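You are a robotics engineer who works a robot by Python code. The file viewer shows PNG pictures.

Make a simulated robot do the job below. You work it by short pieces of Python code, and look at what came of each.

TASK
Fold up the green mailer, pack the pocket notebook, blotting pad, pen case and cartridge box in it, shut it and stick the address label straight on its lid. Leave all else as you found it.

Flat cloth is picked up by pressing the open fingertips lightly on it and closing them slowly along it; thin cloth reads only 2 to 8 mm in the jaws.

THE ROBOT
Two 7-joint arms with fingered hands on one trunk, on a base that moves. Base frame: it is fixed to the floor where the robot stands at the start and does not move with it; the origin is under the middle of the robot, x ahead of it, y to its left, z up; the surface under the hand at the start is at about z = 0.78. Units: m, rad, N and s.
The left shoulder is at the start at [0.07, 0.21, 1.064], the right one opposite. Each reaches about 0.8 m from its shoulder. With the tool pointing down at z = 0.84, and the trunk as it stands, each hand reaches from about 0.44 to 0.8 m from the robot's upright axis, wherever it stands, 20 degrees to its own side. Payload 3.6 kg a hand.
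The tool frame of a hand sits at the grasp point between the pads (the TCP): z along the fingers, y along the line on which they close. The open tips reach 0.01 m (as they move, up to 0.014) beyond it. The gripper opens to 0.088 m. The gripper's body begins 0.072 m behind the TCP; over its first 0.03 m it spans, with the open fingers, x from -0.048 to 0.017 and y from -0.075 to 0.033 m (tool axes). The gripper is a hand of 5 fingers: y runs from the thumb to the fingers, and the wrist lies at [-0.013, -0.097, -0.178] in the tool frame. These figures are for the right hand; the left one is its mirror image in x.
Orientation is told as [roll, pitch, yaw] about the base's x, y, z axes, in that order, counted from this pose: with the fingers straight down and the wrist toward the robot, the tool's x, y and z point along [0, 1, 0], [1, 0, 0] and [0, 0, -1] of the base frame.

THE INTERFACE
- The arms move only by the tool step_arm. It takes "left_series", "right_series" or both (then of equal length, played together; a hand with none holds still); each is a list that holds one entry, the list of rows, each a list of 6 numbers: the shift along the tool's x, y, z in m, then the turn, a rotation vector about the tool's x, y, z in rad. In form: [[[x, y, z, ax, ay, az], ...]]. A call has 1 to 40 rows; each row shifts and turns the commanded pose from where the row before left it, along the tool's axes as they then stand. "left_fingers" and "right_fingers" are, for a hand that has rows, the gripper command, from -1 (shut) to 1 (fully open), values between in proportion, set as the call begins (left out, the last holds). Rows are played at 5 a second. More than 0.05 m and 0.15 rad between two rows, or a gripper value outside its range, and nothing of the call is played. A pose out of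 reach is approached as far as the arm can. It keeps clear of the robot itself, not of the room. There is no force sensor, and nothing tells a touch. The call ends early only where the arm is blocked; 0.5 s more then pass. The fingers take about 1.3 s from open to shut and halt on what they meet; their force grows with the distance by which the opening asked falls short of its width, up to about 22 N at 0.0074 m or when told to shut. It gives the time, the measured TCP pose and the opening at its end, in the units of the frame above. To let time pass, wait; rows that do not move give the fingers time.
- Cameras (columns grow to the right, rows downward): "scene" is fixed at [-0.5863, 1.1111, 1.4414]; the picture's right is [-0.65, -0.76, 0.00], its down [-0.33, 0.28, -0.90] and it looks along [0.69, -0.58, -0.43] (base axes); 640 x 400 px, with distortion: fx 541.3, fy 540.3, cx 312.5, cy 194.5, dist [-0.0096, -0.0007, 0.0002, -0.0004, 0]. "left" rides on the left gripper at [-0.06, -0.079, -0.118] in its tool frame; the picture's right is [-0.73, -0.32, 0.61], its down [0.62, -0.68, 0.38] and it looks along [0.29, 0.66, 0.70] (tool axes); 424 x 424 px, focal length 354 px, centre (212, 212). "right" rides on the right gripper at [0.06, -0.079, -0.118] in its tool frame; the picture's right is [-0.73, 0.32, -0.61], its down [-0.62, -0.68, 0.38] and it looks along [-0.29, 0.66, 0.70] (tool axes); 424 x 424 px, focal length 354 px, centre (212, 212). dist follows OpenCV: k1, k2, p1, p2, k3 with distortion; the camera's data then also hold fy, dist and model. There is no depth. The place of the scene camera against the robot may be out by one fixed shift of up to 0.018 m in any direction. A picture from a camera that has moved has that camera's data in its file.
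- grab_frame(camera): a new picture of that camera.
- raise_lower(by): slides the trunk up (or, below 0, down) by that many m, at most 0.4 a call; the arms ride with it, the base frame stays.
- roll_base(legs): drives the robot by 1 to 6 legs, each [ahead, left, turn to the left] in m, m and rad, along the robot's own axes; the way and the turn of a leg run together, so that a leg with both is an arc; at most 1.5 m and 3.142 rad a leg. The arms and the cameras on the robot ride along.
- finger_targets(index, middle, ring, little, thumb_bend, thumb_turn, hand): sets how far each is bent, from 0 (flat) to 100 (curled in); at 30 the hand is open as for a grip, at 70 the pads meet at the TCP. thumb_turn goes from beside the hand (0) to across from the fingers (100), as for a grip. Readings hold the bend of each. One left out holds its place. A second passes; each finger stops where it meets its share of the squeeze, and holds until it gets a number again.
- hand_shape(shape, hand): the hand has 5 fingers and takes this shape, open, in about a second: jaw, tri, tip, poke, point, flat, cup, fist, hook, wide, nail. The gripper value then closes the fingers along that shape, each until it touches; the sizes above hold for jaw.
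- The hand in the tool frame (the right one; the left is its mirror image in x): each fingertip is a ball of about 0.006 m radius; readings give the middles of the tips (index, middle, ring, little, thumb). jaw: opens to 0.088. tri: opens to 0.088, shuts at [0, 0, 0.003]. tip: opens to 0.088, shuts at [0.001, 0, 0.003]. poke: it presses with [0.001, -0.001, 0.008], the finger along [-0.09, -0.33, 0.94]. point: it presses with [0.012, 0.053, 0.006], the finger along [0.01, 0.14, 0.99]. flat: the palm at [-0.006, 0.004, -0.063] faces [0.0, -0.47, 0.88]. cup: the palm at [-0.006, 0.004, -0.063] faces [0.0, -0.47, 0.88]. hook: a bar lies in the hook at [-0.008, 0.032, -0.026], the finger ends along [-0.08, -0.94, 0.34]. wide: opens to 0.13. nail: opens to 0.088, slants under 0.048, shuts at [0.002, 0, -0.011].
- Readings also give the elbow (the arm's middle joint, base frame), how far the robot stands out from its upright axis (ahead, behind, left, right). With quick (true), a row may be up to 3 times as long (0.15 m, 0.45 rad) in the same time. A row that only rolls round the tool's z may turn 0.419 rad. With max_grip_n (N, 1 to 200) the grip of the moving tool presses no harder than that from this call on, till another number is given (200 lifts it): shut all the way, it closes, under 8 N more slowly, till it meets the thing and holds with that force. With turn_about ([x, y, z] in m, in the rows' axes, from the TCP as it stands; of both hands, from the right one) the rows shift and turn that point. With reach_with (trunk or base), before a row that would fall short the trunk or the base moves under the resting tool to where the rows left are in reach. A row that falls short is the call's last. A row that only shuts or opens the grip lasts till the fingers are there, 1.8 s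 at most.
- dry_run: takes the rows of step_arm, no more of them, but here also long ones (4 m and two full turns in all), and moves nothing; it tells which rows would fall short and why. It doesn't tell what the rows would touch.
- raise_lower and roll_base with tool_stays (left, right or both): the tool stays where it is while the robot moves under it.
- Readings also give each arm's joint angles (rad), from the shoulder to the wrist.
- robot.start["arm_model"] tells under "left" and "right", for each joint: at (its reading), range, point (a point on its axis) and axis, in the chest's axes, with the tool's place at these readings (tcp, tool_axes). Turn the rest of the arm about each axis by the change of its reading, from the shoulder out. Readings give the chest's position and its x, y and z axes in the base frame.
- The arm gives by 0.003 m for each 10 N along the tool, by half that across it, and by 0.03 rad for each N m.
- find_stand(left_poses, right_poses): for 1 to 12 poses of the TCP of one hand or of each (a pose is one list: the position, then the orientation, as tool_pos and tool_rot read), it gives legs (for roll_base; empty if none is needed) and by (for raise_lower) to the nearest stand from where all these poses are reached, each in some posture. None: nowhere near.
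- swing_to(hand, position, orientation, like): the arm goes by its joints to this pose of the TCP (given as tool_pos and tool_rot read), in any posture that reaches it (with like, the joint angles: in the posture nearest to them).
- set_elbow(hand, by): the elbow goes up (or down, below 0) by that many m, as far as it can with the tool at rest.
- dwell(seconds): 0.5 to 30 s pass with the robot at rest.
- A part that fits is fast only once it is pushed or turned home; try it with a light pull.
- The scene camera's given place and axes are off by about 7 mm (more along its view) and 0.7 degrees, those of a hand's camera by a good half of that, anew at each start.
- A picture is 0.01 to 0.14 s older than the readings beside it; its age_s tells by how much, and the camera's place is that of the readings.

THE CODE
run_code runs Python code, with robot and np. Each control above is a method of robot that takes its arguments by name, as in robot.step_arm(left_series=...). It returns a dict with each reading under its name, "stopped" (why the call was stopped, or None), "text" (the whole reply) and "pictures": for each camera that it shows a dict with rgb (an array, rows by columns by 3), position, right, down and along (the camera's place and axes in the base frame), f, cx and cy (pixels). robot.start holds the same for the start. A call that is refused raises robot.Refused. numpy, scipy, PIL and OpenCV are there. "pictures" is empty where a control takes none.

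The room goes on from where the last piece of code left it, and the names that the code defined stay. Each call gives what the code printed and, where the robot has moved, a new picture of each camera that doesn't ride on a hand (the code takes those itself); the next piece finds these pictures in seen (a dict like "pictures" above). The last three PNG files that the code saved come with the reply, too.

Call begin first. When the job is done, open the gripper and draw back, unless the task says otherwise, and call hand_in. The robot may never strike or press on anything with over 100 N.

Request:
begin()

```text
The code runs in /workdir/runs/start0.
time_s: 0.0
left_tool_pos: [0.3478, 0.4547, 1.0781]
left_tool_rot: [-0.001, 0.002, -0.002]
left_grip_width: 0.0878
left_shape: jaw
left_bend: [30.0, 30.0, 30.0, 30.0, 30.0, 97.0]
left_fingertips: [[-0.0052, 0.0493, 0.0023], [0.0099, 0.0507, 0.0028], [0.023, 0.0492, -0.0007], [0.0362, 0.0483, -0.0161], [-0.0004, -0.049, 0.0007]]
left_joint angles: [1.038, 2.026, -0.564, 2.03, 1.901, -1.278, 0.195]
left_elbow: [-0.0234, 0.4936, 1.1467]
right_tool_pos: [0.4667, 0.0823, 1.0318]
right_tool_rot: [0.001, 0.001, 0.001]
right_grip_width: 0.0878
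right_shape: jaw
right_bend: [30.0, 30.0, 30.0, 30.0, 30.0, 97.0]
right_fingertips: [[0.0053, 0.0486, 0.0019], [-0.0087, 0.0496, 0.0033], [-0.0227, 0.0504, 0.0003], [-0.0349, 0.0475, -0.0153], [0.0003, -0.0497, 0.0005]]
right_joint angles: [2.185, 0.129, -1.733, 1.728, -1.628, 1.41, -1.534]
right_elbow: [0.3221, -0.2222, 1.2378]
trunk travel left (down, up): [-0.6, 0.34]
robot x, y, heading: [-0.0001, 0.0004, 0.002]
stands out: [0.531, 0.267, 0.562, 0.277]
chest position: [0.0021, 0.0012, 1.0644]
chest axes: [[1.0, 0.0, -0.0017], [0.0, 1.0, -0.0018], [0.0017, 0.0018, 1.0]]
at 0 s; pictures: scene
```

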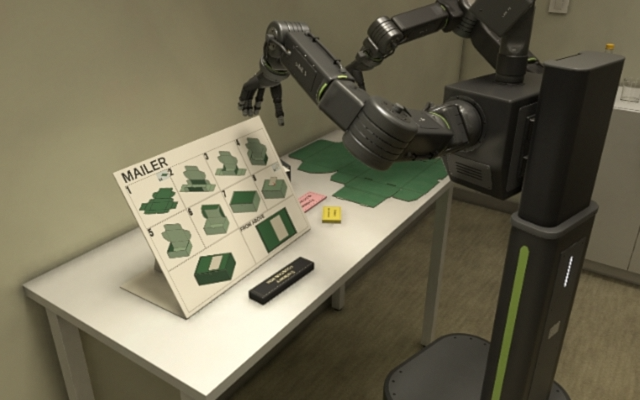

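```python
from PIL import Image
import json
def save(p,name,scale=2):
    im=Image.fromarray(p['rgb']); im=im.resize((int(im.width*scale),int(im.height*scale)),Image.LANCZOS); im.save(name)
print({k:v for k,v in robot.start.items() if k not in('pictures','text')})
for c in ['left','right']:
    r=robot.grab_frame(camera=c)
    p=r['pictures'][c]; print({k:v for k,v in p.items() if k!='rgb'})
    save(p,c+'.png')
p=robot.start['pictures']['scene']; print({k:v for k,v in p.items() if k!='rgb'})
save(p,'scene.png',2.5)
```

```text
{'stopped': None, 'time_s': 0.0, 'left_tool_pos': [0.3478, 0.4547, 1.0781], 'left_tool_rot': [-0.001, 0.002, -0.002], 'left_grip_width': 0.0878, 'left_shape': 'jaw', 'left_bend': [30.0, 30.0, 30.0, 30.0, 30.0, 97.0], 'left_fingertips': [[-0.0052, 0.0493, 0.0023], [0.0099, 0.0507, 0.0028], [0.023, 0.0492, -0.0007], [0.0362, 0.0483, -0.0161], [-0.0004, -0.049, 0.0007]], 'left_joint angles': [1.038, 2.026, -0.564, 2.03, 1.901, -1.278, 0.195], 'left_elbow': [-0.0234, 0.4936, 1.1467], 'right_tool_pos': [0.4667, 0.0823, 1.0318], 'right_tool_rot': [0.001, 0.001, 0.001], 'right_grip_width': 0.0878, 'right_shape': 'jaw', 'right_bend': [30.0, 30.0, 30.0, 30.0, 30.0, 97.0], 'right_fingertips': [[0.0053, 0.0486, 0.0019], [-0.0087, 0.0496, 0.0033], [-0.0227, 0.0504, 0.0003], [-0.0349, 0.0475, -0.0153], [0.0003, -0.0497, 0.0005]], 'right_joint angles': [2.185, 0.129, -1.733, 1.728, -1.628, 1.41, -1.534], 'right_elbow': [0.3221, -0.2222, 1.2378], 'trunk travel left (down, up)': [-0.6, 0.34], 'robot x, y, heading': [-0.0001, 0.0004, 0.002], 'stands out': [0.531, 0.267, 0.562, 0.277], 'chest position': [0.0021, 0.0012, 1.0644], 'chest axes': [[1.0, 0.0, -0.0017], [0.0, 1.0, -0.0018], [0.0017, 0.0018, 1.0]], 'arm_model': {'left': {'at': [1.03812, 2.02545, -0.56426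, 2.02895, 1.90031, -1.2781, 0.196], 'range': [[-1.15192, 2.96706], [-0.40143, 2.56563], [-2.56563, 2.56563], [0.03491, 2.51327], [-2.86234, 2.86234], [-1.41372, 1.41372], [-3.00197, 3.00197]], 'point': [[0.0682, 0.1404, 0.0005], [0.0682, 0.2084, 0.0006], [0.0333, 0.291, 0.0213], [-0.0235, 0.4907, 0.0835], [0.0635, 0.4997, 0.127], [0.2462, 0.4626, 0.1936], [0.2794, 0.4627, 0.1498]], 'axis': [[0.0, -1.0, -0.0018], [0.5063, -0.0015, 0.8623], [0.3788, -0.898, -0.224], [0.3838, 0.3726, -0.8449], [-0.9228, 0.1873, -0.3366], [-0.1553, -0.9805, -0.1201], [-0.6038, -0.002, 0.7971]], 'slides': [False, False, False, False, False, False, False], 'tcp': [0.3435, 0.4504, 0.016], 'tool_axes': [[0.0, 1.0, 0.0026], [1.0, 0.0, 0.0025], [0.0025, 0.0026, -1.0]]}, 'right': {'at': [2.18428, 0.12863, -1.73364, 1.72823, -1.62909, 1.41023, -1.53397], 'range': [[-1.15192, 2.96706], [-0.40143, 2.56563], [-2.56563, 2.56563], [0.03491, 2.51327], [-2.86234, 2.86234], [-1.41372, 1.41372], [-3.00197, 3.00197]], 'point': [[0.0682, -0.1443, 0.0], [0.0682, -0.2122, -0.0001], [0.1427, -0.2241, 0.0525], [0.3223, -0.2234, 0.1737], [0.3528, -0.1306, 0.1763], [0.3662, 0.0648, 0.1472], [0.3993, 0.0649, 0.1033]], 'axis': [[0.0, -1.0, -0.0018], [0.5772, 0.0015, -0.8166], [0.8099, -0.1292, 0.5722], [-0.5526, 0.1593, 0.8181], [0.0674, 0.9869, -0.1467], [-0.7971, -0.0351, -0.6028], [0.6031, 0.0022, -0.7976]], 'slides': [False, False, False, False, False, False, False], 'tcp': [0.4633, 0.0779, -0.0304], 'tool_axes': [[0.0, 1.0, 0.0028], [1.0, 0.0, 0.0017], [0.0017, 0.0028, -1.0]]}}}
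{'position': array([0.2668, 0.3946, 1.1959]), 'right': array([-0.3241, -0.7253, -0.6073]), 'down': array([-0.6817,  0.6241, -0.3817]), 'along': array([ 0.6559,  0.2905, -0.6968]), 'f': 353.9, 'cx': 212.0, 'cy': 212.0, 'age_s': 0.026}
{'position': array([0.3881, 0.1428, 1.1489]), 'right': array([ 0.3238, -0.7252,  0.6076]), 'down': array([-0.6817, -0.6242, -0.3817]), 'along': array([ 0.656 , -0.2907, -0.6965]), 'f': 353.9, 'cx': 212.0, 'cy': 212.0, 'age_s': 0.037}
{'position': array([-0.5863,  1.1111,  1.4414]), 'right': array([-0.6469, -0.7626,  0.    ]), 'down': array([-0.3316,  0.2813, -0.9005]), 'along': array([ 0.6867, -0.5825, -0.4349]), 'f': 541.3, 'cx': 312.5, 'cy': 194.5, 'fy': 540.3, 'dist': array([-0.0096, -0.0007,  0.0002, -0.0004,  0.    ]), 'model': 'radial', 'age_s': 0.074}
at 0 s; pictures: left.png, right.png, scene.png
```

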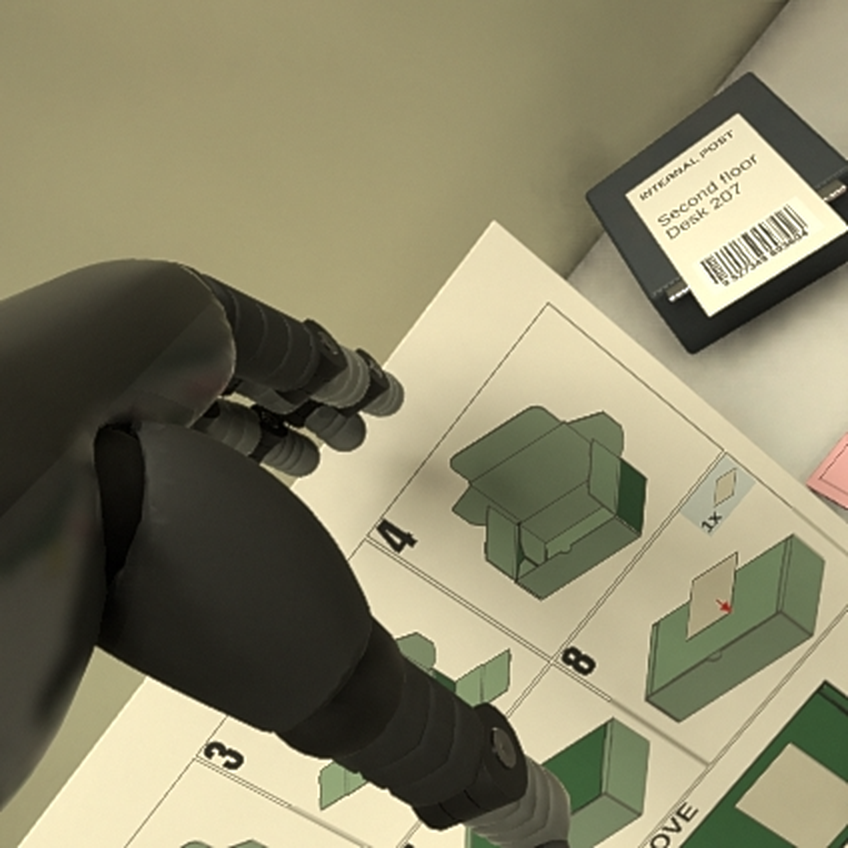

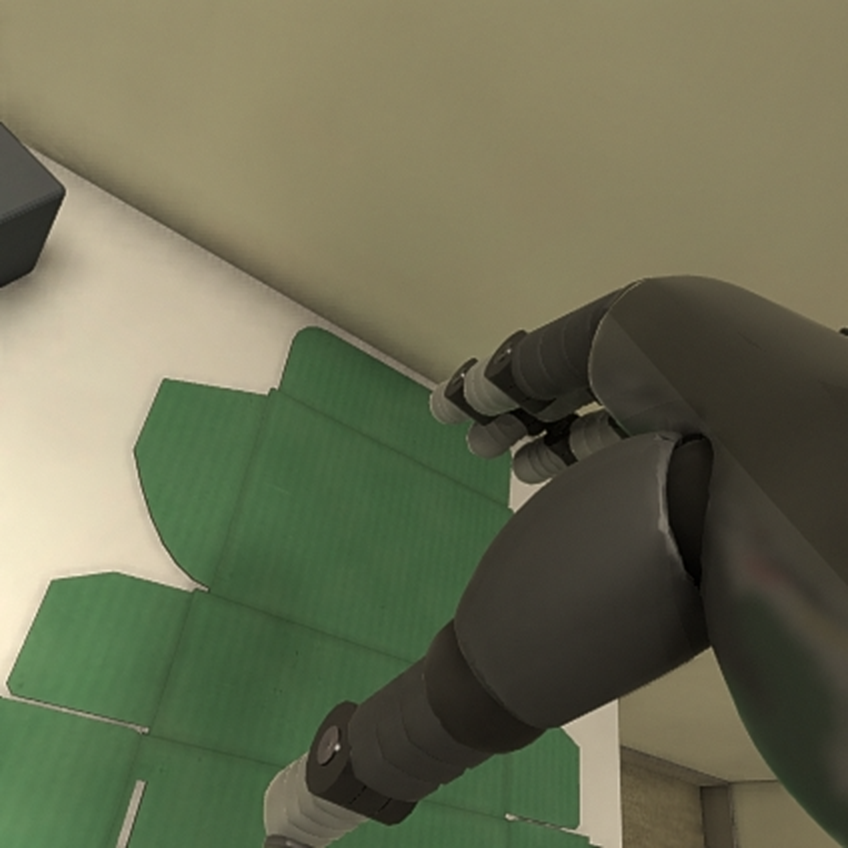

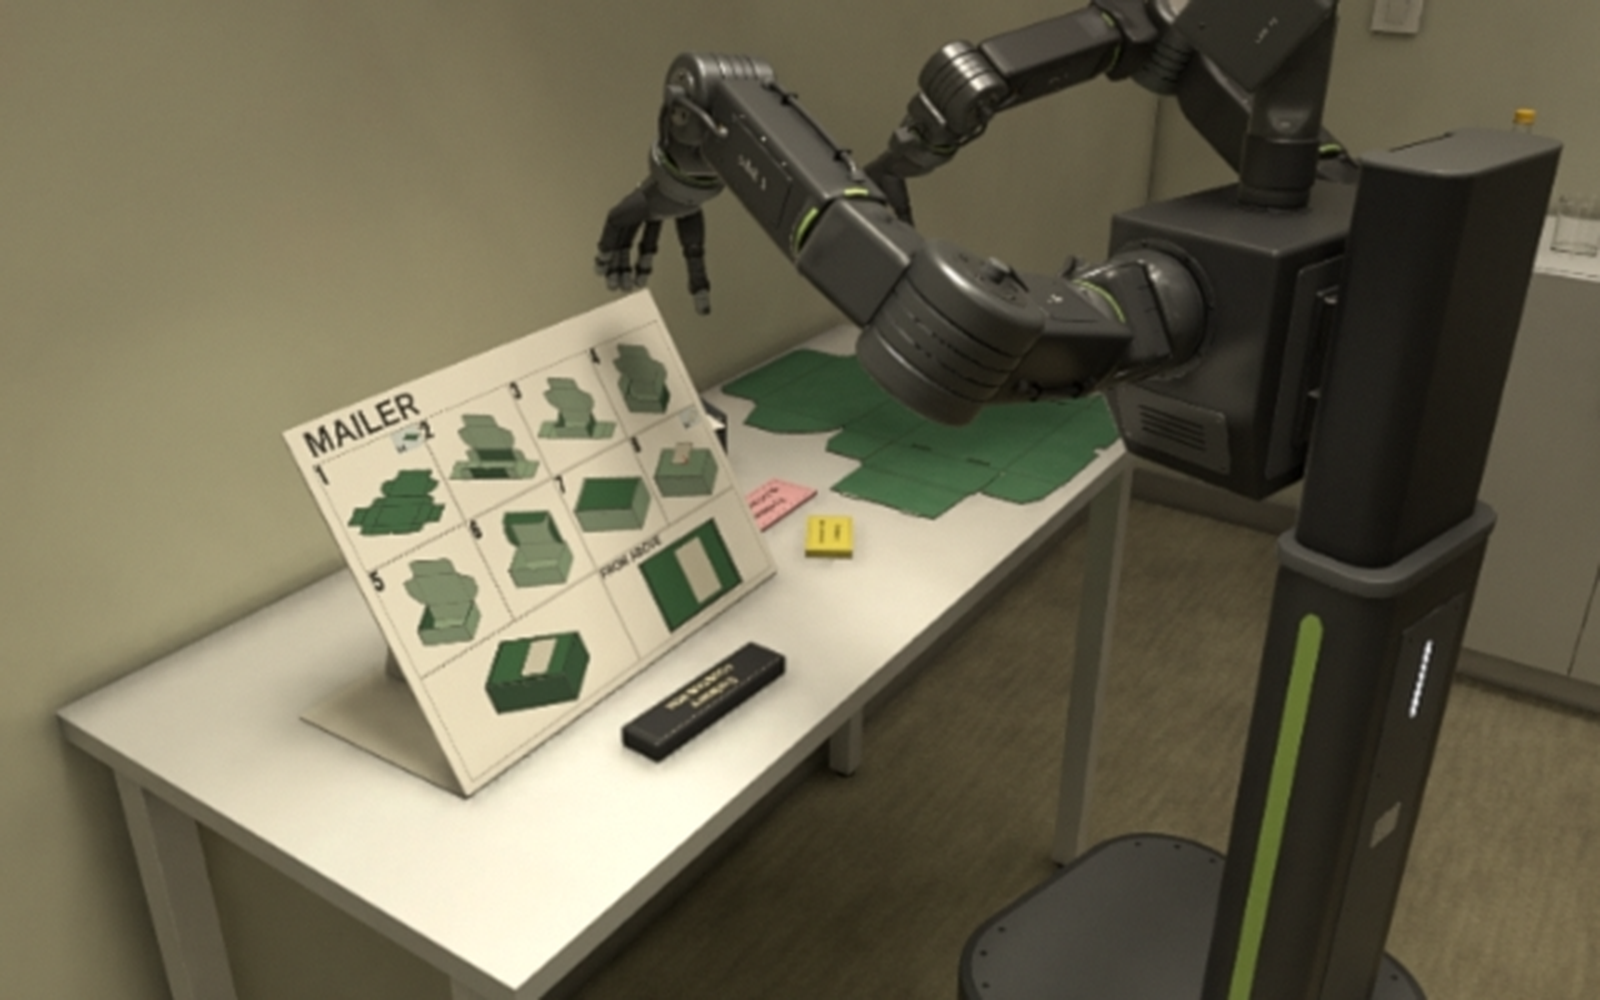

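```python
import cv2, time
from scipy.spatial.transform import Rotation as Rot
np.set_printoptions(precision=4,suppress=True)
R0=np.array([[0,1,0],[1,0,0],[0,0,-1.]]).T
def rpy2R(rpy): return Rot.from_euler('xyz',rpy).as_matrix()@R0
def R2rpy(R): return Rot.from_matrix(R@R0.T).as_euler('xyz')
S={'r':robot.start}
def upd(r):
    if 'left_tool_pos' in r: S['r']=r
    return r
def pose(h):
    r=S['r']; return np.array(r[h+'_tool_pos']), rpy2R(r[h+'_tool_rot'])
def ray(p,u,v):
    fx=p['f']; fy=p.get('fy',fx)
    x=(u-p['cx'])/fx; y=(v-p['cy'])/fy
    if 'dist' in p:
        K=np.array([[fx,0,p['cx']],[0,fy,p['cy']],[0,0,1]])
        x,y=cv2.undistortPoints(np.array([[[u,v]]],float),K,np.array(p['dist']))[0,0]
    d=np.array(p['along'])+x*np.array(p['right'])+y*np.array(p['down'])
    return np.array(p['position']),d/np.linalg.norm(d)
def onz(p,u,v,z=0.78):
    o,d=ray(p,u,v); return o+d*(z-o[2])/d[2]
def proj(p,P):
    P=np.atleast_2d(np.array(P,float))-np.array(p['position'])
    z=P@p['along']; x=P@p['right']/z; y=P@p['down']/z
    if 'dist' in p:
        k=p['dist']; r2=x*x+y*y; s=1+k[0]*r2+k[1]*r2*r2; x=x*s;y=y*s
    return np.c_[p['cx']+p['f']*x,p['cy']+p.get('fy',p['f'])*y]
def tri(obs):
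    A=np.zeros((3,3));b=np.zeros(3)
    for p,u,v in obs:
        o,d=ray(p,u,v); M=np.eye(3)-np.outer(d,d); A+=M;b+=M@o
    X=np.linalg.solve(A,b)
    return X,[np.round(proj(p,X)[0]-[u,v],1) for p,u,v in obs]
def grab(c):
    r=robot.grab_frame(camera=c); upd(r); return r['pictures'][c]
sc0=robot.start['pictures']['scene']
for n,(u,v) in dict(tabNL=(515,990),tabFL=(58,715),tabNR=(1130,445),boardBL=(468,795),boardBR=(777,572),pen1=(657,760),pen2=(786,668),yellow=(830,548),pink=(800,490),m1=(933,518),m2=(1020,503),m3=(722,388),m4=(802,349)).items():
    print(n,onz(sc0,u/2.5,v/2.5))
L0=grab('left');R0p=grab('right')
for n,(u,v) in dict(a=(305,327),b=(163,378),c=(8,695),d=(148,735),e=(208,590),f=(272,392),g=(580,830),edge=(620,800),wall=(200,245)).items():
    print(n,onz(R0p,u/2,v/2))
```

```text
tabNL [0.0057 0.8304 0.78  ]
tabFL [0.5131 0.9691 0.78  ]
tabNR [ 0.2742 -0.168   0.78  ]
boardBL [0.1988 0.7586 0.78  ]
boardBR [0.3111 0.3554 0.78  ]
pen1 [0.1409 0.6232 0.78  ]
pen2 [0.1747 0.4601 0.78  ]
yellow [0.3143 0.2815 0.78  ]
pink [0.4371 0.2155 0.78  ]
m1 [0.293  0.1519 0.78  ]
m2 [0.2565 0.053  0.78  ]
m3 [0.7371 0.0913 0.78  ]
m4 [ 0.7822 -0.0885  0.78  ]
a [0.7316 0.1017 0.78  ]
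b [0.6273 0.1499 0.78  ]
c [0.451 0.111 0.78 ]
d [0.4652 0.0483 0.78  ]
e [0.539  0.0609 0.78  ]
f [0.6693 0.0942 0.78  ]
g [ 0.5469 -0.2389  0.78  ]
edge [ 0.5816 -0.2726  0.78  ]
wall [0.7261 0.1878 0.78  ]
at 0 s; pictures: none, as the robot has not moved
```

```python
CMD={h:pose(h) for h in('left','right')}
def sync(h=None):
    for k in ([h] if h else ['left','right']): CMD[k]=pose(k)
def mkrows(p0,Ra,wps,step=0.03,rot=0.12,n=None):
    rows=[];p=np.array(p0,float);R=Ra.copy()
    for p1,R1 in wps:
        p1=np.array(p1,float)
        rv=Rot.from_matrix(R.T@R1).as_rotvec()
        k=n or max(1,int(np.ceil(max(np.linalg.norm(p1-p)/step,np.linalg.norm(rv)/rot)-1e-9)))
        dp=(p1-p)/k; dR=Rot.from_rotvec(rv/k).as_matrix()
        for i in range(k):
            rows.append(list(R.T@dp)+list(rv/k)); R=R@dR
        p=p1;R=R1.copy()
    return [[float(x) for x in r] for r in rows]
def status(h=None):
    r=S['r']
    for k in ([h] if h else ['left','right']):
        p,R=pose(k); e=p-CMD[k][0]; er=Rot.from_matrix(R@CMD[k][1].T).as_rotvec()
        print(k,'pos',p,'rpy',np.array(r[k+'_tool_rot']),'err',np.round(e*1000,1),np.round(er,3),'w',r[k+'_grip_width'],'t',r['time_s'])
def go(h,wps,step=0.03,rot=0.12,fingers=None,quiet=False,**kw):
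    if isinstance(wps,tuple): wps=[wps]
    wps=[(np.array(p,float),(CMD[h][1] if R is None else R)) for p,R in wps]
    rows=mkrows(*CMD[h],wps,step,rot)
    for i in range(0,len(rows),40):
        a={h+'_series':[rows[i:i+40]]}
        if fingers is not None and i==0: a[h+'_fingers']=fingers
        r=upd(robot.step_arm(**a,**kw))
        if r['stopped']:
            print('STOPPED',h,r['stopped']); CMD[h]=wps[-1]; status(h); sync(h); return False
    CMD[h]=wps[-1]
    if not quiet: status(h)
    return True
def dry(h,wps):
    if isinstance(wps,tuple): wps=[wps]
    rows=mkrows(*CMD[h],[(p,CMD[h][1] if R is None else R) for p,R in wps],0.1,0.3)
    r=robot.dry_run(**{h+'_series':[rows]}); print(r['text']); return r
r=upd(robot.raise_lower(by=0.2)); print(r['text']); sync()
r=upd(robot.hand_shape(shape='hook',hand='left'))
r=upd(robot.hand_shape(shape='flat',hand='right'))
L1=grab('left');R1=grab('right');save(L1,'left.png');save(R1,'right.png')
```

```text
time_s: 3.0
left_tool_pos: [0.347, 0.4551, 1.2769]
left_tool_rot: [-0.001, 0.002, -0.002]
left_grip_width: 0.0878
left_shape: jaw
left_bend: [30.0, 30.0, 30.0, 30.0, 30.0, 97.0]
left_fingertips: [[-0.0052, 0.0493, 0.0023], [0.0099, 0.0507, 0.0028], [0.023, 0.0492, -0.0007], [0.0362, 0.0483, -0.0161], [-0.0004, -0.049, 0.0007]]
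left_joint angles: [1.035, 2.025, -0.559, 2.028, 1.902, -1.281, 0.197]
left_elbow: [-0.0201, 0.493, 1.345]
right_tool_pos: [0.4659, 0.0803, 1.231]
right_tool_rot: [-0.001, 0.003, 0.001]
right_grip_width: 0.0878
right_shape: jaw
right_bend: [30.0, 30.0, 30.0, 30.0, 30.0, 97.0]
right_fingertips: [[0.0053, 0.0486, 0.0019], [-0.0087, 0.0496, 0.0033], [-0.0227, 0.0504, 0.0003], [-0.0349, 0.0475, -0.0153], [0.0003, -0.0497, 0.0005]]
right_joint angles: [2.183, 0.129, -1.731, 1.73, -1.628, 1.414, -1.534]
right_elbow: [0.3227, -0.2194, 1.4396]
trunk travel left (down, up): [-0.8, 0.14]
robot x, y, heading: [-0.0001, 0.0004, 0.002]
stands out: [0.531, 0.267, 0.562, 0.277]
chest position: [0.0026, 0.0028, 1.2637]
chest axes: [[1.0, 0.0, -0.0018], [0.0, 1.0, -0.0018], [0.0018, 0.0018, 1.0]]
at 5 s; pictures: scene, left.png, right.png
```

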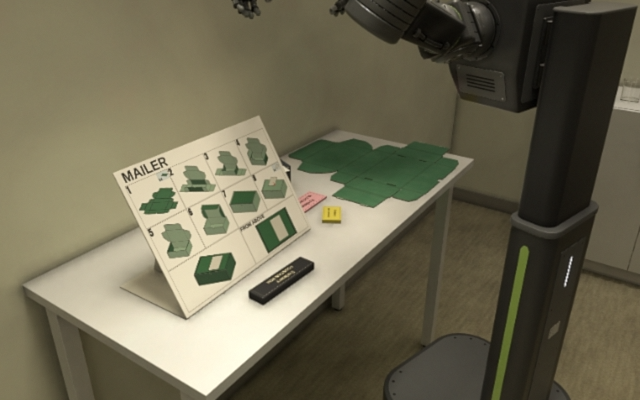

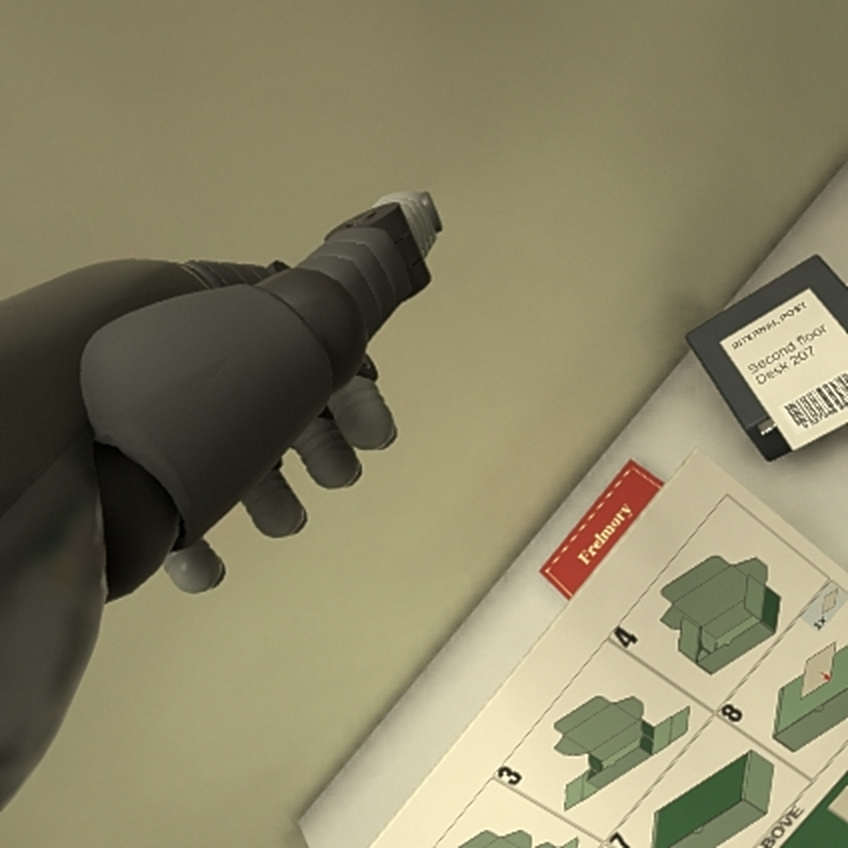

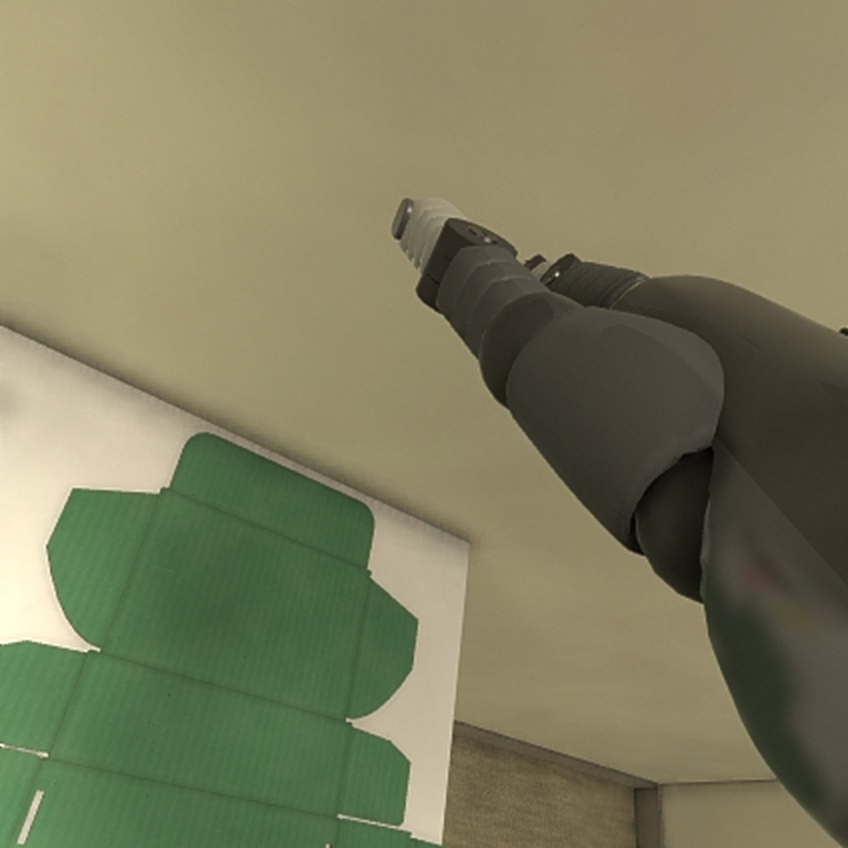

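```python
r=upd(robot.hand_shape(shape='flat',hand='left'))
r=upd(robot.roll_base(legs=[[-0.28,0,0]])); sync()
print(r['robot x, y, heading'],r['stopped'])
L2=grab('left');R2=grab('right');save(L2,'left.png');save(R2,'right.png')
```

```text
[-0.2801, -0.0018, 0.005] None
at 9 s; pictures: scene, left.png, right.png
```

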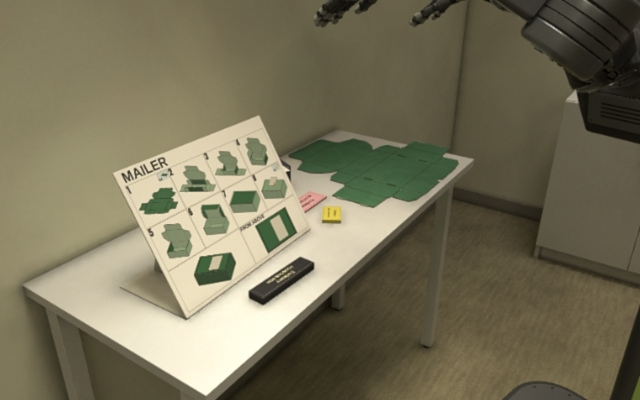

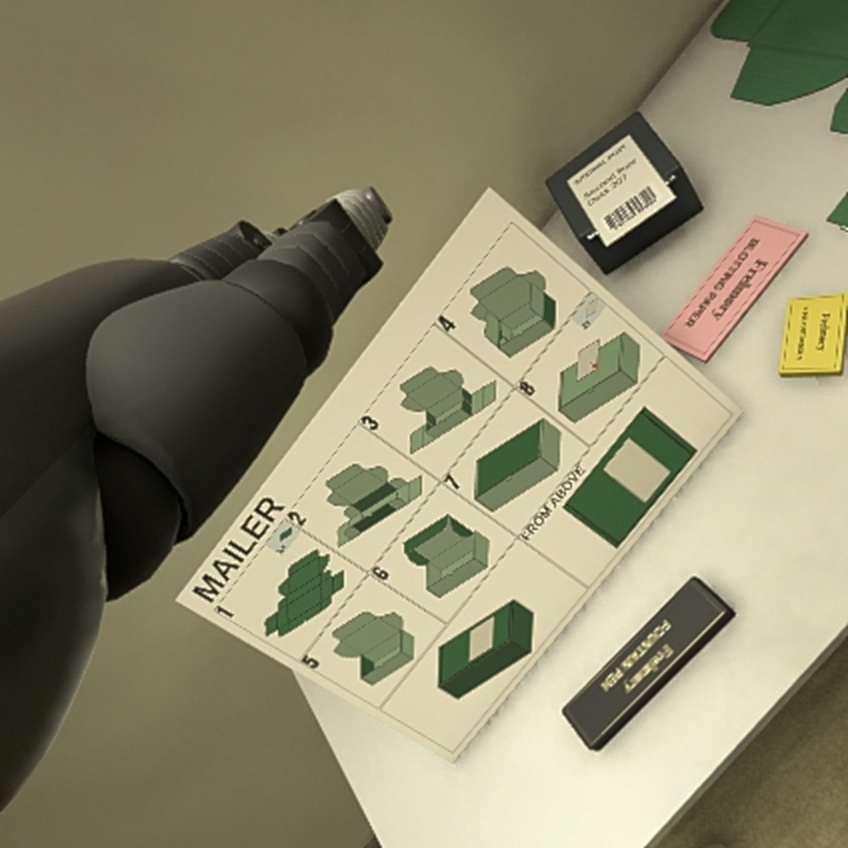

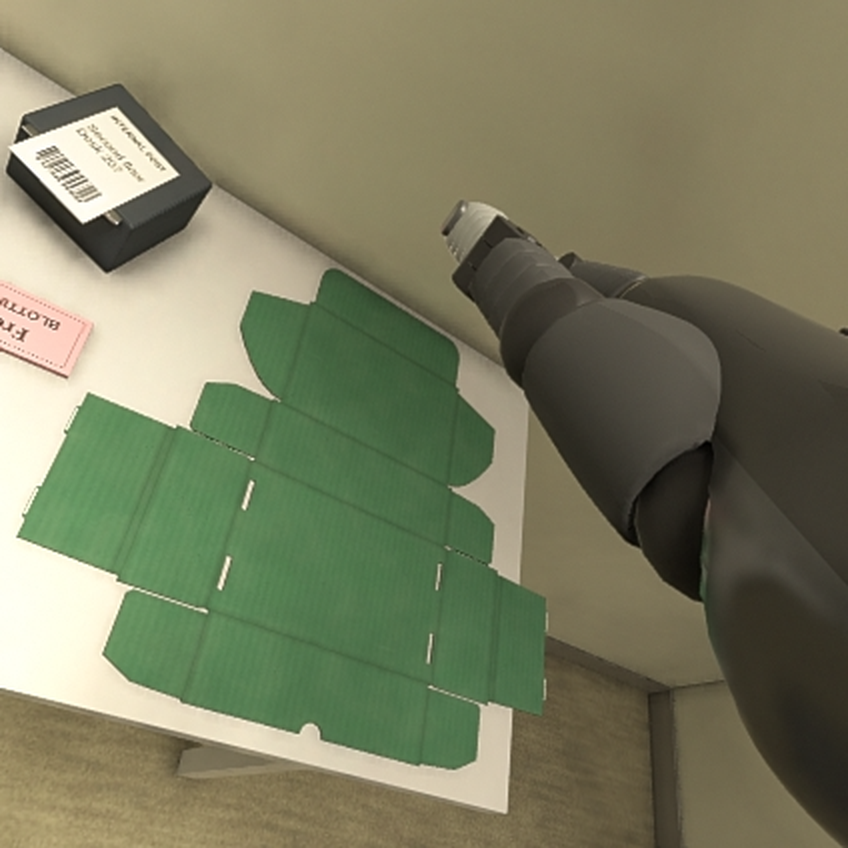

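```python
def warp(p,O,ex,ey,w,h,res):
    # image with column along ex, row along ey from O
    us,vs=np.meshgrid(np.arange(int(w/res))*res,np.arange(int(h/res))*res)
    P=np.array(O)+us[...,None]*np.array(ex)+vs[...,None]*np.array(ey)
    uv=proj(p,P.reshape(-1,3)).reshape(us.shape+(2,)).astype(np.float32)
    return cv2.remap(p['rgb'],uv[...,0],uv[...,1],cv2.INTER_CUBIC)
FR={'o':np.array([0,0,0.]),'yaw':0.}
def ortho(p,x0,x1,y0,y1,z=0.78,res=0.0006,name='o.png',grid=0.05,o=None,yaw=0,marks=()):
    o=np.zeros(3) if o is None else np.array(o)
    X=np.array([np.cos(yaw),np.sin(yaw),0]);Y=np.array([-np.sin(yaw),np.cos(yaw),0])
    im=warp(p,o+X*x1+Y*y1+[0,0,z],-Y,-X,y1-y0,x1-x0,res).copy()
    if grid:
        ov=im.copy()
        for x in np.arange(np.ceil(x0/grid)*grid,x1,grid):
            r_=int(round((x1-x)/res)); cv2.line(ov,(0,r_),(im.shape[1],r_),(255,255,0),1); cv2.putText(im,'%.0f'%(x*1000),(2,r_-2),0,0.45,(255,0,0),1)
        for y in np.arange(np.ceil(y0/grid)*grid,y1,grid):
            c_=int(round((y1-y)/res)); cv2.line(ov,(c_,0),(c_,im.shape[0]),(255,255,0),1); cv2.putText(im,'%.0f'%(y*1000),(c_+2,12),0,0.45,(255,0,0),1)
        im=cv2.addWeighted(im,0.75,ov,0.25,0)
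    for m in marks:
        cv2.circle(im,(int(round((y1-m[1])/res)),int(round((x1-m[0])/res))),3,(255,0,255),1)
    if name: Image.fromarray(im).save(name)
    return im
ortho(R2,0.2,0.9,-0.35,0.35,res=0.0007)
# board
pts=[(178,599),(489,187),(743,411),(454,763)]
H=cv2.getPerspectiveTransform(np.float32(pts)/2,np.float32([(0,0),(1260,0),(1260,890),(0,890)]))
Image.fromarray(cv2.warpPerspective(L2['rgb'],H,(1260,890),flags=cv2.INTER_CUBIC)).save('b.png')
print(onz(L2,743/2,411/2),onz(L2,454/2,763/2))
print(tri([(L2,489/2,187/2),(sc0,648/2.5,289/2.5),(L1,697/2,449/2),(L0,494/2,220/2)]))
print(tri([(L2,178/2,599/2),(sc0,283/2.5,433/2.5)]))
```

```text
[0.3176 0.3668 0.78  ] [0.1965 0.7758 0.78  ]
(array([0.4505, 0.4042, 1.0513]), [array([ 2. , -0.1]), array([-1.8, -1. ]), array([2.7, 0.8]), array([-1.4,  0.8])])
(array([0.3333, 0.8057, 1.0522]), [array([1.2, 0.5]), array([-0.6, -0.9])])
at 9 s; pictures: o.png, b.png
```

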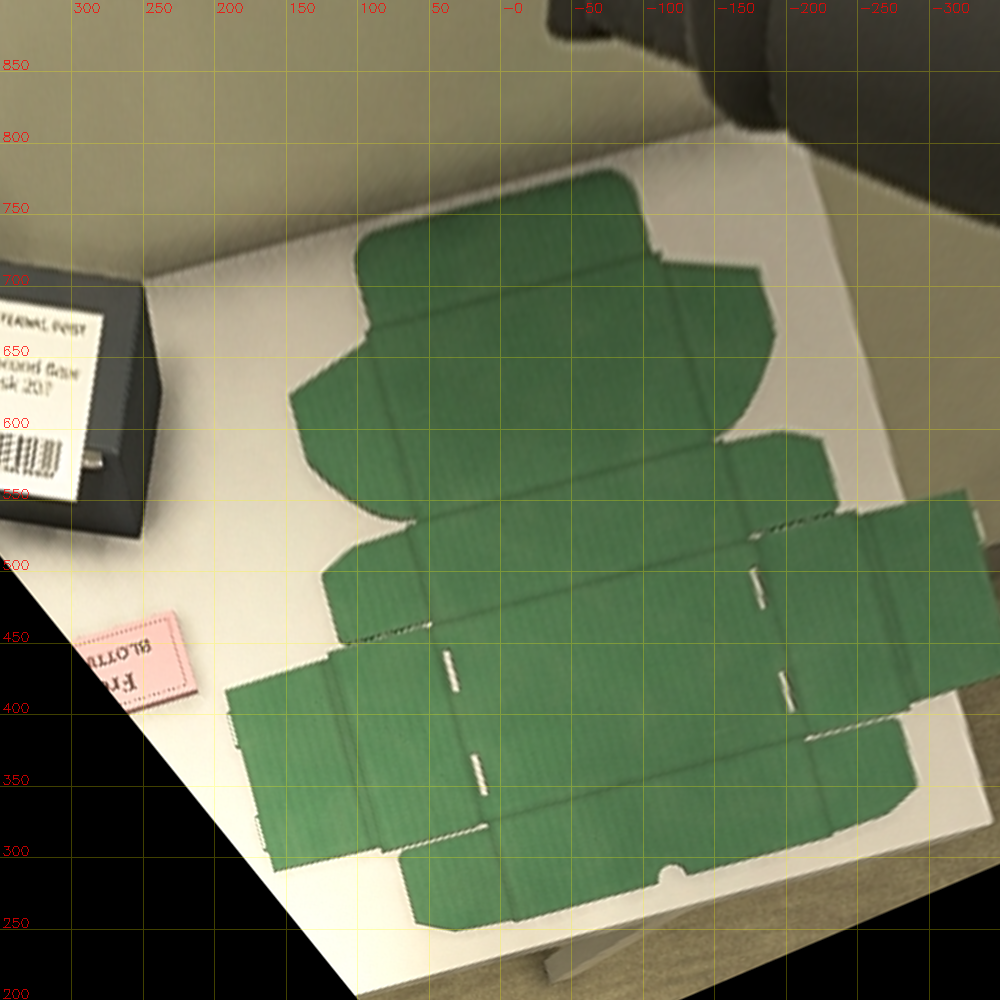

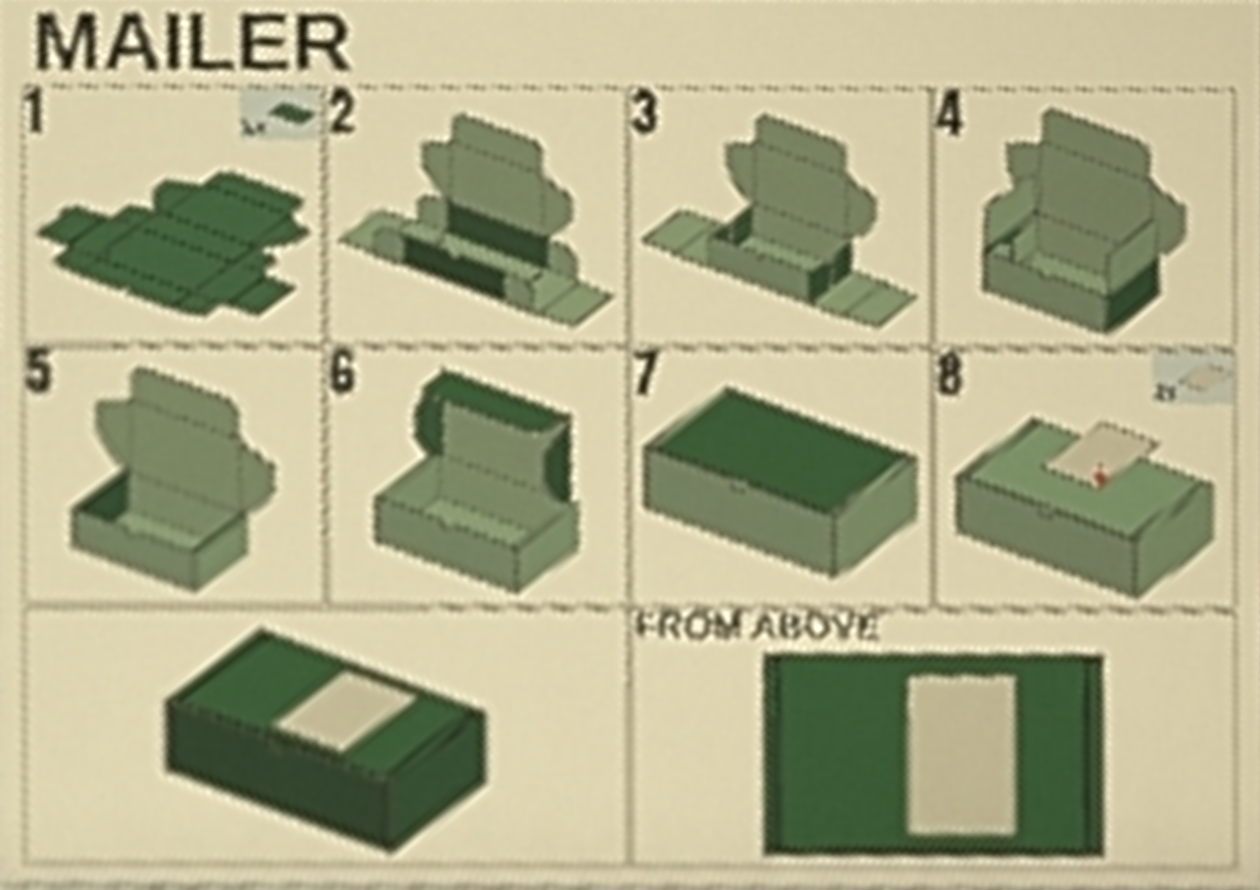

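```python
def base(): return np.array(S['r']['robot x, y, heading'])
def drive(x,y,th,**kw):
    b=base(); c,s=np.cos(b[2]),np.sin(b[2]); d=np.array([x,y])-b[:2]
    legs=[]
    if np.linalg.norm(d)>0.003: legs.append([float(c*d[0]+s*d[1]),float(-s*d[0]+c*d[1]),0.])
    if abs(th-b[2])>0.005: legs.append([0,0,float(th-b[2])])
    r=upd(robot.roll_base(legs=legs,**kw)); 
    for h in('left','right'):
        if kw.get('tool_stays') not in (h,'both'): sync(h)
    print('base',base(),r['stopped'])
drive(-0.12,-0.222,0.257)
AM=robot.start['arm_model']
def fk_chest(h,q):
    m=AM[h]; R=np.eye(3); t=np.zeros(3); pts=[];axs=[]
    for i in range(7):
        a=R@np.array(m['axis'][i]); a/=np.linalg.norm(a); p=R@np.array(m['point'][i])+t
        pts.append(p);axs.append(a)
        Q=Rot.from_rotvec(a*(q[i]-m['at'][i])).as_matrix()
        R=Q@R; t=Q@(t-p)+p
    return R@np.array(m['tcp'])+t, R@np.array(m['tool_axes']).T, np.array(pts), np.array(axs)
def chest():
    return np.array(S['r']['chest position']),np.array(S['r']['chest axes']).T
for h in('left','right'):
    p,R,pts,_=fk_chest(h,S['r'][h+'_joint angles']); c,C=chest()
    print(h,c+C@p,pose(h)[0],Rot.from_matrix(C@R@pose(h)[1].T).as_rotvec(), c+C@pts[3], S['r'][h+'_elbow'])
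L3=grab('left');R3=grab('right');save(L3,'left.png');save(R3,'right.png')
```

```text
base [-0.1253 -0.2235  0.259 ] None
left [0.0942 0.3027 1.2791] [0.0951 0.3068 1.2762] [ 0.0017  0.0007 -0.0007] [-0.2704  0.2481  1.3466] [-0.272, 0.2488, 1.3464]
right [ 0.3053 -0.027   1.2328] [ 0.3058 -0.0233  1.2316] [ 0.0025 -0.0007  0.001 ] [ 0.2465 -0.3538  1.4365] [0.2471, -0.3522, 1.4339]
at 13 s; pictures: scene, left.png, right.png
```

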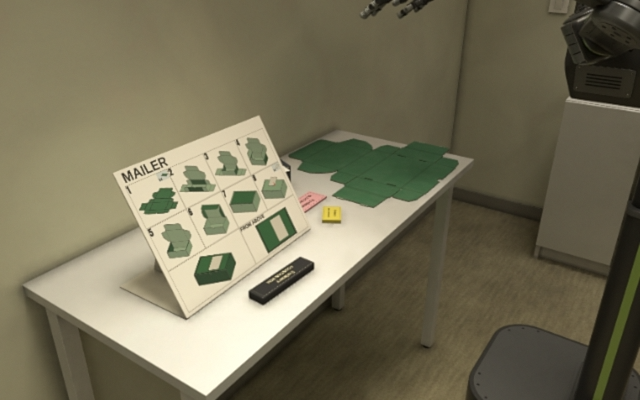

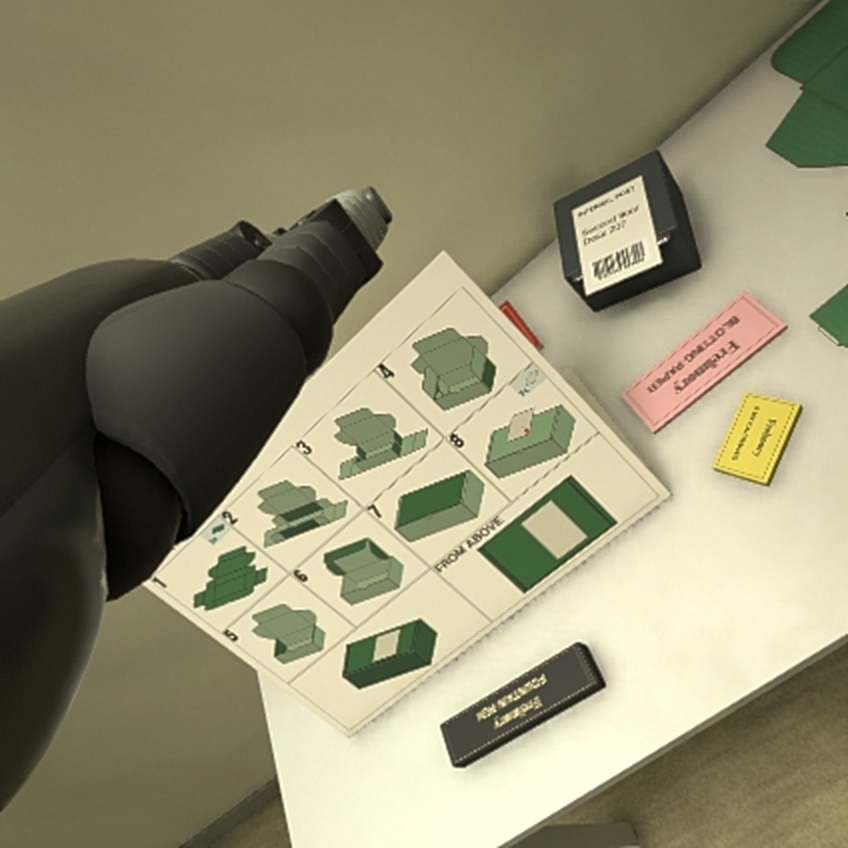

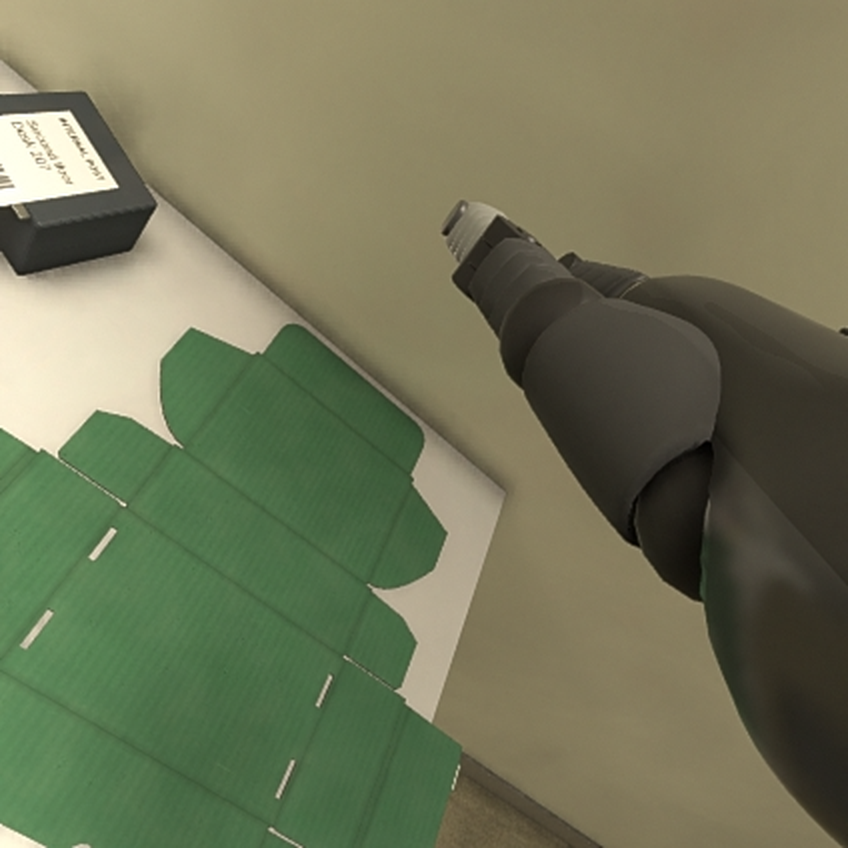

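```python
from scipy.optimize import least_squares
WY=0.257; WO=np.array([0.424,-0.079,0.78]); WR=Rot.from_euler('z',WY).as_matrix()
def W(x,y=None,z=None):
    p=np.array(x,float) if y is None else np.array([x,y,z],float)
    return WO+p@WR.T
def iW(p): return (np.array(p)-WO)@WR
def RW(r=0,p=0,y=0): return WR@rpy2R(np.radians([r,p,y]))
def iRW(R): return np.degrees(R2rpy(WR.T@R))
def ik(h,p,R,q0=None,dz=0,cp=None,wq=0.01):
    c,C=chest() if cp is None else cp
    c=c+[0,0,dz]
    pc=C.T@(np.array(p)-c); Rc=C.T@R
    rg=np.array(AM[h]['range']); mid=rg.mean(1); half=(rg[:,1]-rg[:,0])/2
    q0=np.array(S['r'][h+'_joint angles']) if q0 is None else np.array(q0)
    q0=np.clip(q0,rg[:,0]+1e-3,rg[:,1]-1e-3)
    def f(q):
        a,B,_,_=fk_chest(h,q)
        return np.r_[(a-pc)*5,Rot.from_matrix(B@Rc.T).as_rotvec(),wq*((q-mid)/half)**3]
    s=least_squares(f,q0,bounds=(rg[:,0],rg[:,1]),max_nfev=60)
    e=f(s.x); _,_,pts,_=fk_chest(h,s.x)
    return dict(q=s.x,ep=np.linalg.norm(e[:3])/5,er=np.linalg.norm(e[3:6]),margin=float(np.min(np.minimum(s.x-rg[:,0],rg[:,1]-s.x))),elbow=iW(c+C@pts[3]),wrist=iW(c+C@pts[5]))
CAM={'left':(np.array([-0.06,-0.079,-0.118]),np.array([0.29,0.66,0.70])),'right':(np.array([0.06,-0.079,-0.118]),np.array([-0.29,0.66,0.70]))}
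def wstat(h=None):
    for k in ([h] if h else ['left','right']):
        p,R=pose(k); print(k,'W',np.round(iW(p)*1000,1),np.round(iRW(R),1),'err',np.round((p-CMD[k][0])@WR*1000,1),np.round(np.degrees(Rot.from_matrix(R@CMD[k][1].T).as_rotvec()@WR),1),'q',S['r'][k+'_joint angles'],'w',S['r'][k+'_grip_width'])
status=wstat
def orthoW(p,x0=-0.2,x1=0.38,y0=-0.3,y1=0.3,z=0.,res=0.0006,name='o.png',**k): return ortho(p,x0,x1,y0,y1,z=z,res=res,name=name,o=WO,yaw=WY,**k)
def onW(p,u,v,z=0.,s=2): return iW(onz(p,u/s,v/s,WO[2]+z))
def triW(obs,s=2):
    X,e=tri([(p,u/s,v/s) for p,u,v in obs]); return np.round(iW(X)*1000,1),e
wstat(); print(iW(chest()[0]))
for dz in (0,-0.1):
  for h,pos,o in [('right',(0,-0.1,0.25),(0,30,0)),('right',(0,-0.1,0.25),(0,30,30)),('left',(0,0.1,0.25),(0,30,-30)),('left',(0,0.1,0.25),(0,30,0)),('right',(0,-0.1,0.02),(0,0,0)),('right',(0,-0.1,0.02),(0,0,90)),('right',(0,-0.1,0.02),(0,0,-60)),('right',(-0.15,0,0.02),(0,-40,0)),('right',(-0.15,0,0.02),(0,0,0)),('right',(0.25,0,0.02),(0,0,0)),('right',(0,-0.2,0.02),(0,-40,90))]:
    k=ik(h,W(pos),RW(*o),dz=dz); print(dz,h,pos,o,np.round(k['q'],2),'%.3f %.3f m%.2f'%(k['ep'],k['er'],k['margin']),k['elbow'])
```

```text
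left W [-220.   456.7  496.2] [-0.1  0.   0.1] err [0. 0. 0.] [0. 0. 0.] q [1.035, 2.026, -0.559, 2.026, 1.904, -1.281, 0.195] w 0.0804
right W [-100.2   83.9  451.6] [-0.1  0.2  0.1] err [0. 0. 0.] [0. 0. 0.] q [2.183, 0.129, -1.73, 1.726, -1.628, 1.414, -1.538] w 0.0
[-0.5646  0.0022  0.4833]
0 right (0, -0.1, 0.25) (0, 30, 0) [ 1.81  0.37 -2.08  1.3  -1.33  1.15 -2.29] 0.000 0.000 m0.26 [-0.2057 -0.2967  0.5386]
0 right (0, -0.1, 0.25) (0, 30, 30) [ 1.76  0.36 -2.01  1.26 -1.32  1.17 -2.84] 0.000 0.000 m0.16 [-0.203  -0.2943  0.5268]
0 left (0, 0.1, 0.25) (0, 30, -30) [ 1.76  0.36 -2.01  1.25  1.83 -1.17  0.3 ] 0.000 0.000 m0.25 [-0.2032  0.2938  0.5272]
0 left (0, 0.1, 0.25) (0, 30, 0) [ 1.79  0.37 -2.05  1.3   1.79 -1.17  0.86] 0.000 0.000 m0.24 [-0.2057  0.2984  0.5347]
0 right (0, -0.1, 0.02) (0, 0, 0) [ 1.15  0.44 -1.89  1.37 -2.67  0.86 -1.58] 0.000 0.000 m0.19 [-0.2359 -0.3154  0.3567]
0 right (0, -0.1, 0.02) (0, 0, 90) [ 1.34  0.21 -2.57  0.76 -2.86 -0.75 -2.07] 0.003 0.092 m0.00 [-0.2062 -0.2574  0.3907]
0 right (0, -0.1, 0.02) (0, 0, -60) [ 1.3   0.02 -2.25  0.98 -2.01  1.25 -0.79] 0.000 0.000 m0.16 [-0.2047 -0.1945  0.3848]
0 right (-0.15, 0, 0.02) (0, -40, 0) [ 1.33 -0.12 -2.57  1.62 -2.86  1.41 -0.59] 0.034 0.341 m0.00 [-0.2081 -0.1573  0.3878]
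0 right (-0.15, 0, 0.02) (0, 0, 0) [ 1.32  0.14 -2.3   1.75 -2.71  1.22 -0.92] 0.000 0.000 m0.15 [-0.2038 -0.2306  0.3884]
0 right (0.25, 0, 0.02) (0, 0, 0) [ 1.11 -0.16 -1.69  0.19 -2.31  0.36 -2.19] 0.112 0.223 m0.16 [-0.2303 -0.1314  0.349 ]
0 right (0, -0.2, 0.02) (0, -40, 90) [ 0.97  0.38 -2.05  0.24 -2.86 -1.41 -2.32] 0.031 0.167 m0.00 [-0.2599 -0.2987  0.3067]
-0.1 right (0, -0.1, 0.25) (0, 30, 0) [ 2.04  0.34 -2.16  1.28 -1.1   1.25 -2.38] 0.000 0.000 m0.16 [-0.2236 -0.2882  0.5039]
-0.1 right (0, -0.1, 0.25) (0, 30, 30) [ 1.98  0.34 -2.07  1.23 -1.11  1.27 -2.9 ] 0.000 0.000 m0.10 [-0.2178 -0.2876  0.4903]
-0.1 left (0, 0.1, 0.25) (0, 30, -30) [ 1.99  0.33 -2.09  1.23  2.05 -1.26  0.23] 0.000 0.000 m0.15 [-0.2185  0.286   0.4926]
-0.1 left (0, 0.1, 0.25) (0, 30, 0) [ 2.03  0.34 -2.13  1.27  2.02 -1.27  0.77] 0.000 0.000 m0.15 [-0.2228  0.2902  0.5002]
-0.1 right (0, -0.1, 0.02) (0, 0, 0) [ 1.41  0.53 -1.95  1.64 -2.49  0.99 -1.59] 0.000 0.000 m0.38 [-0.2234 -0.3421  0.3283]
-0.1 right (0, -0.1, 0.02) (0, 0, 90) [ 1.64  0.34 -2.57  1.14 -2.86 -0.66 -2.03] 0.006 0.148 m0.00 [-0.2005 -0.2965  0.3788]
-0.1 right (0, -0.1, 0.02) (0, 0, -60) [ 1.65  0.05 -2.38  1.31 -1.77  1.26 -0.72] 0.000 0.000 m0.15 [-0.1881 -0.2057  0.3863]
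-0.1 right (-0.15, 0, 0.02) (0, -40, 0) [ 1.79 -0.27 -2.57  2.   -2.56  1.41 -0.4 ] 0.032 0.333 m0.00 [-0.2064 -0.1135  0.4243]
-0.1 right (-0.15, 0, 0.02) (0, 0, 0) [ 1.69  0.09 -2.35  2.02 -2.46  1.2  -0.81] 0.000 0.000 m0.21 [-0.1886 -0.2162  0.3999]
-0.1 right (0.25, 0, 0.02) (0, 0, 0) [ 1.24 -0.18 -1.49  0.19 -2.26  0.51 -2.42] 0.076 0.205 m0.16 [-0.2153 -0.1263  0.2884]
-0.1 right (0, -0.2, 0.02) (0, -40, 90) [ 1.2   0.53 -2.11  0.55 -2.86 -1.41 -2.22] 0.008 0.063 m0.00 [-0.2437 -0.3439  0.2685]
at 13 s; pictures: none, as the robot has not moved
```

```python
go('right',(W(-0.03,-0.12,0.27),RW(0,30,10)))
go('left',(W(-0.05,0.2,0.28),RW(0,30,-30)))
L4=grab('left');R4=grab('right');save(L4,'left.png');save(R4,'right.png')
print(S['r']['chest position'])
```

```text
right W [ -27.6 -121.1  267.9] [-0.1 29.8  9.9] err [ 2.4 -1.1 -2.1] [-0.  -0.2 -0.1] q [1.873, 0.499, -2.063, 1.496, -1.358, 1.166, -2.396] w 0.0
left W [-53.7 198.7 281.7] [ -0.1  30.1 -30. ] err [-3.7 -1.3  1.7] [-0.   0.1  0. ] q [-1.005, 2.559, 0.73, 1.641, 2.028, -0.969, 0.225] w 0.0804
[-0.1203, -0.2215, 1.2616]
at 20 s; pictures: scene, left.png, right.png
```

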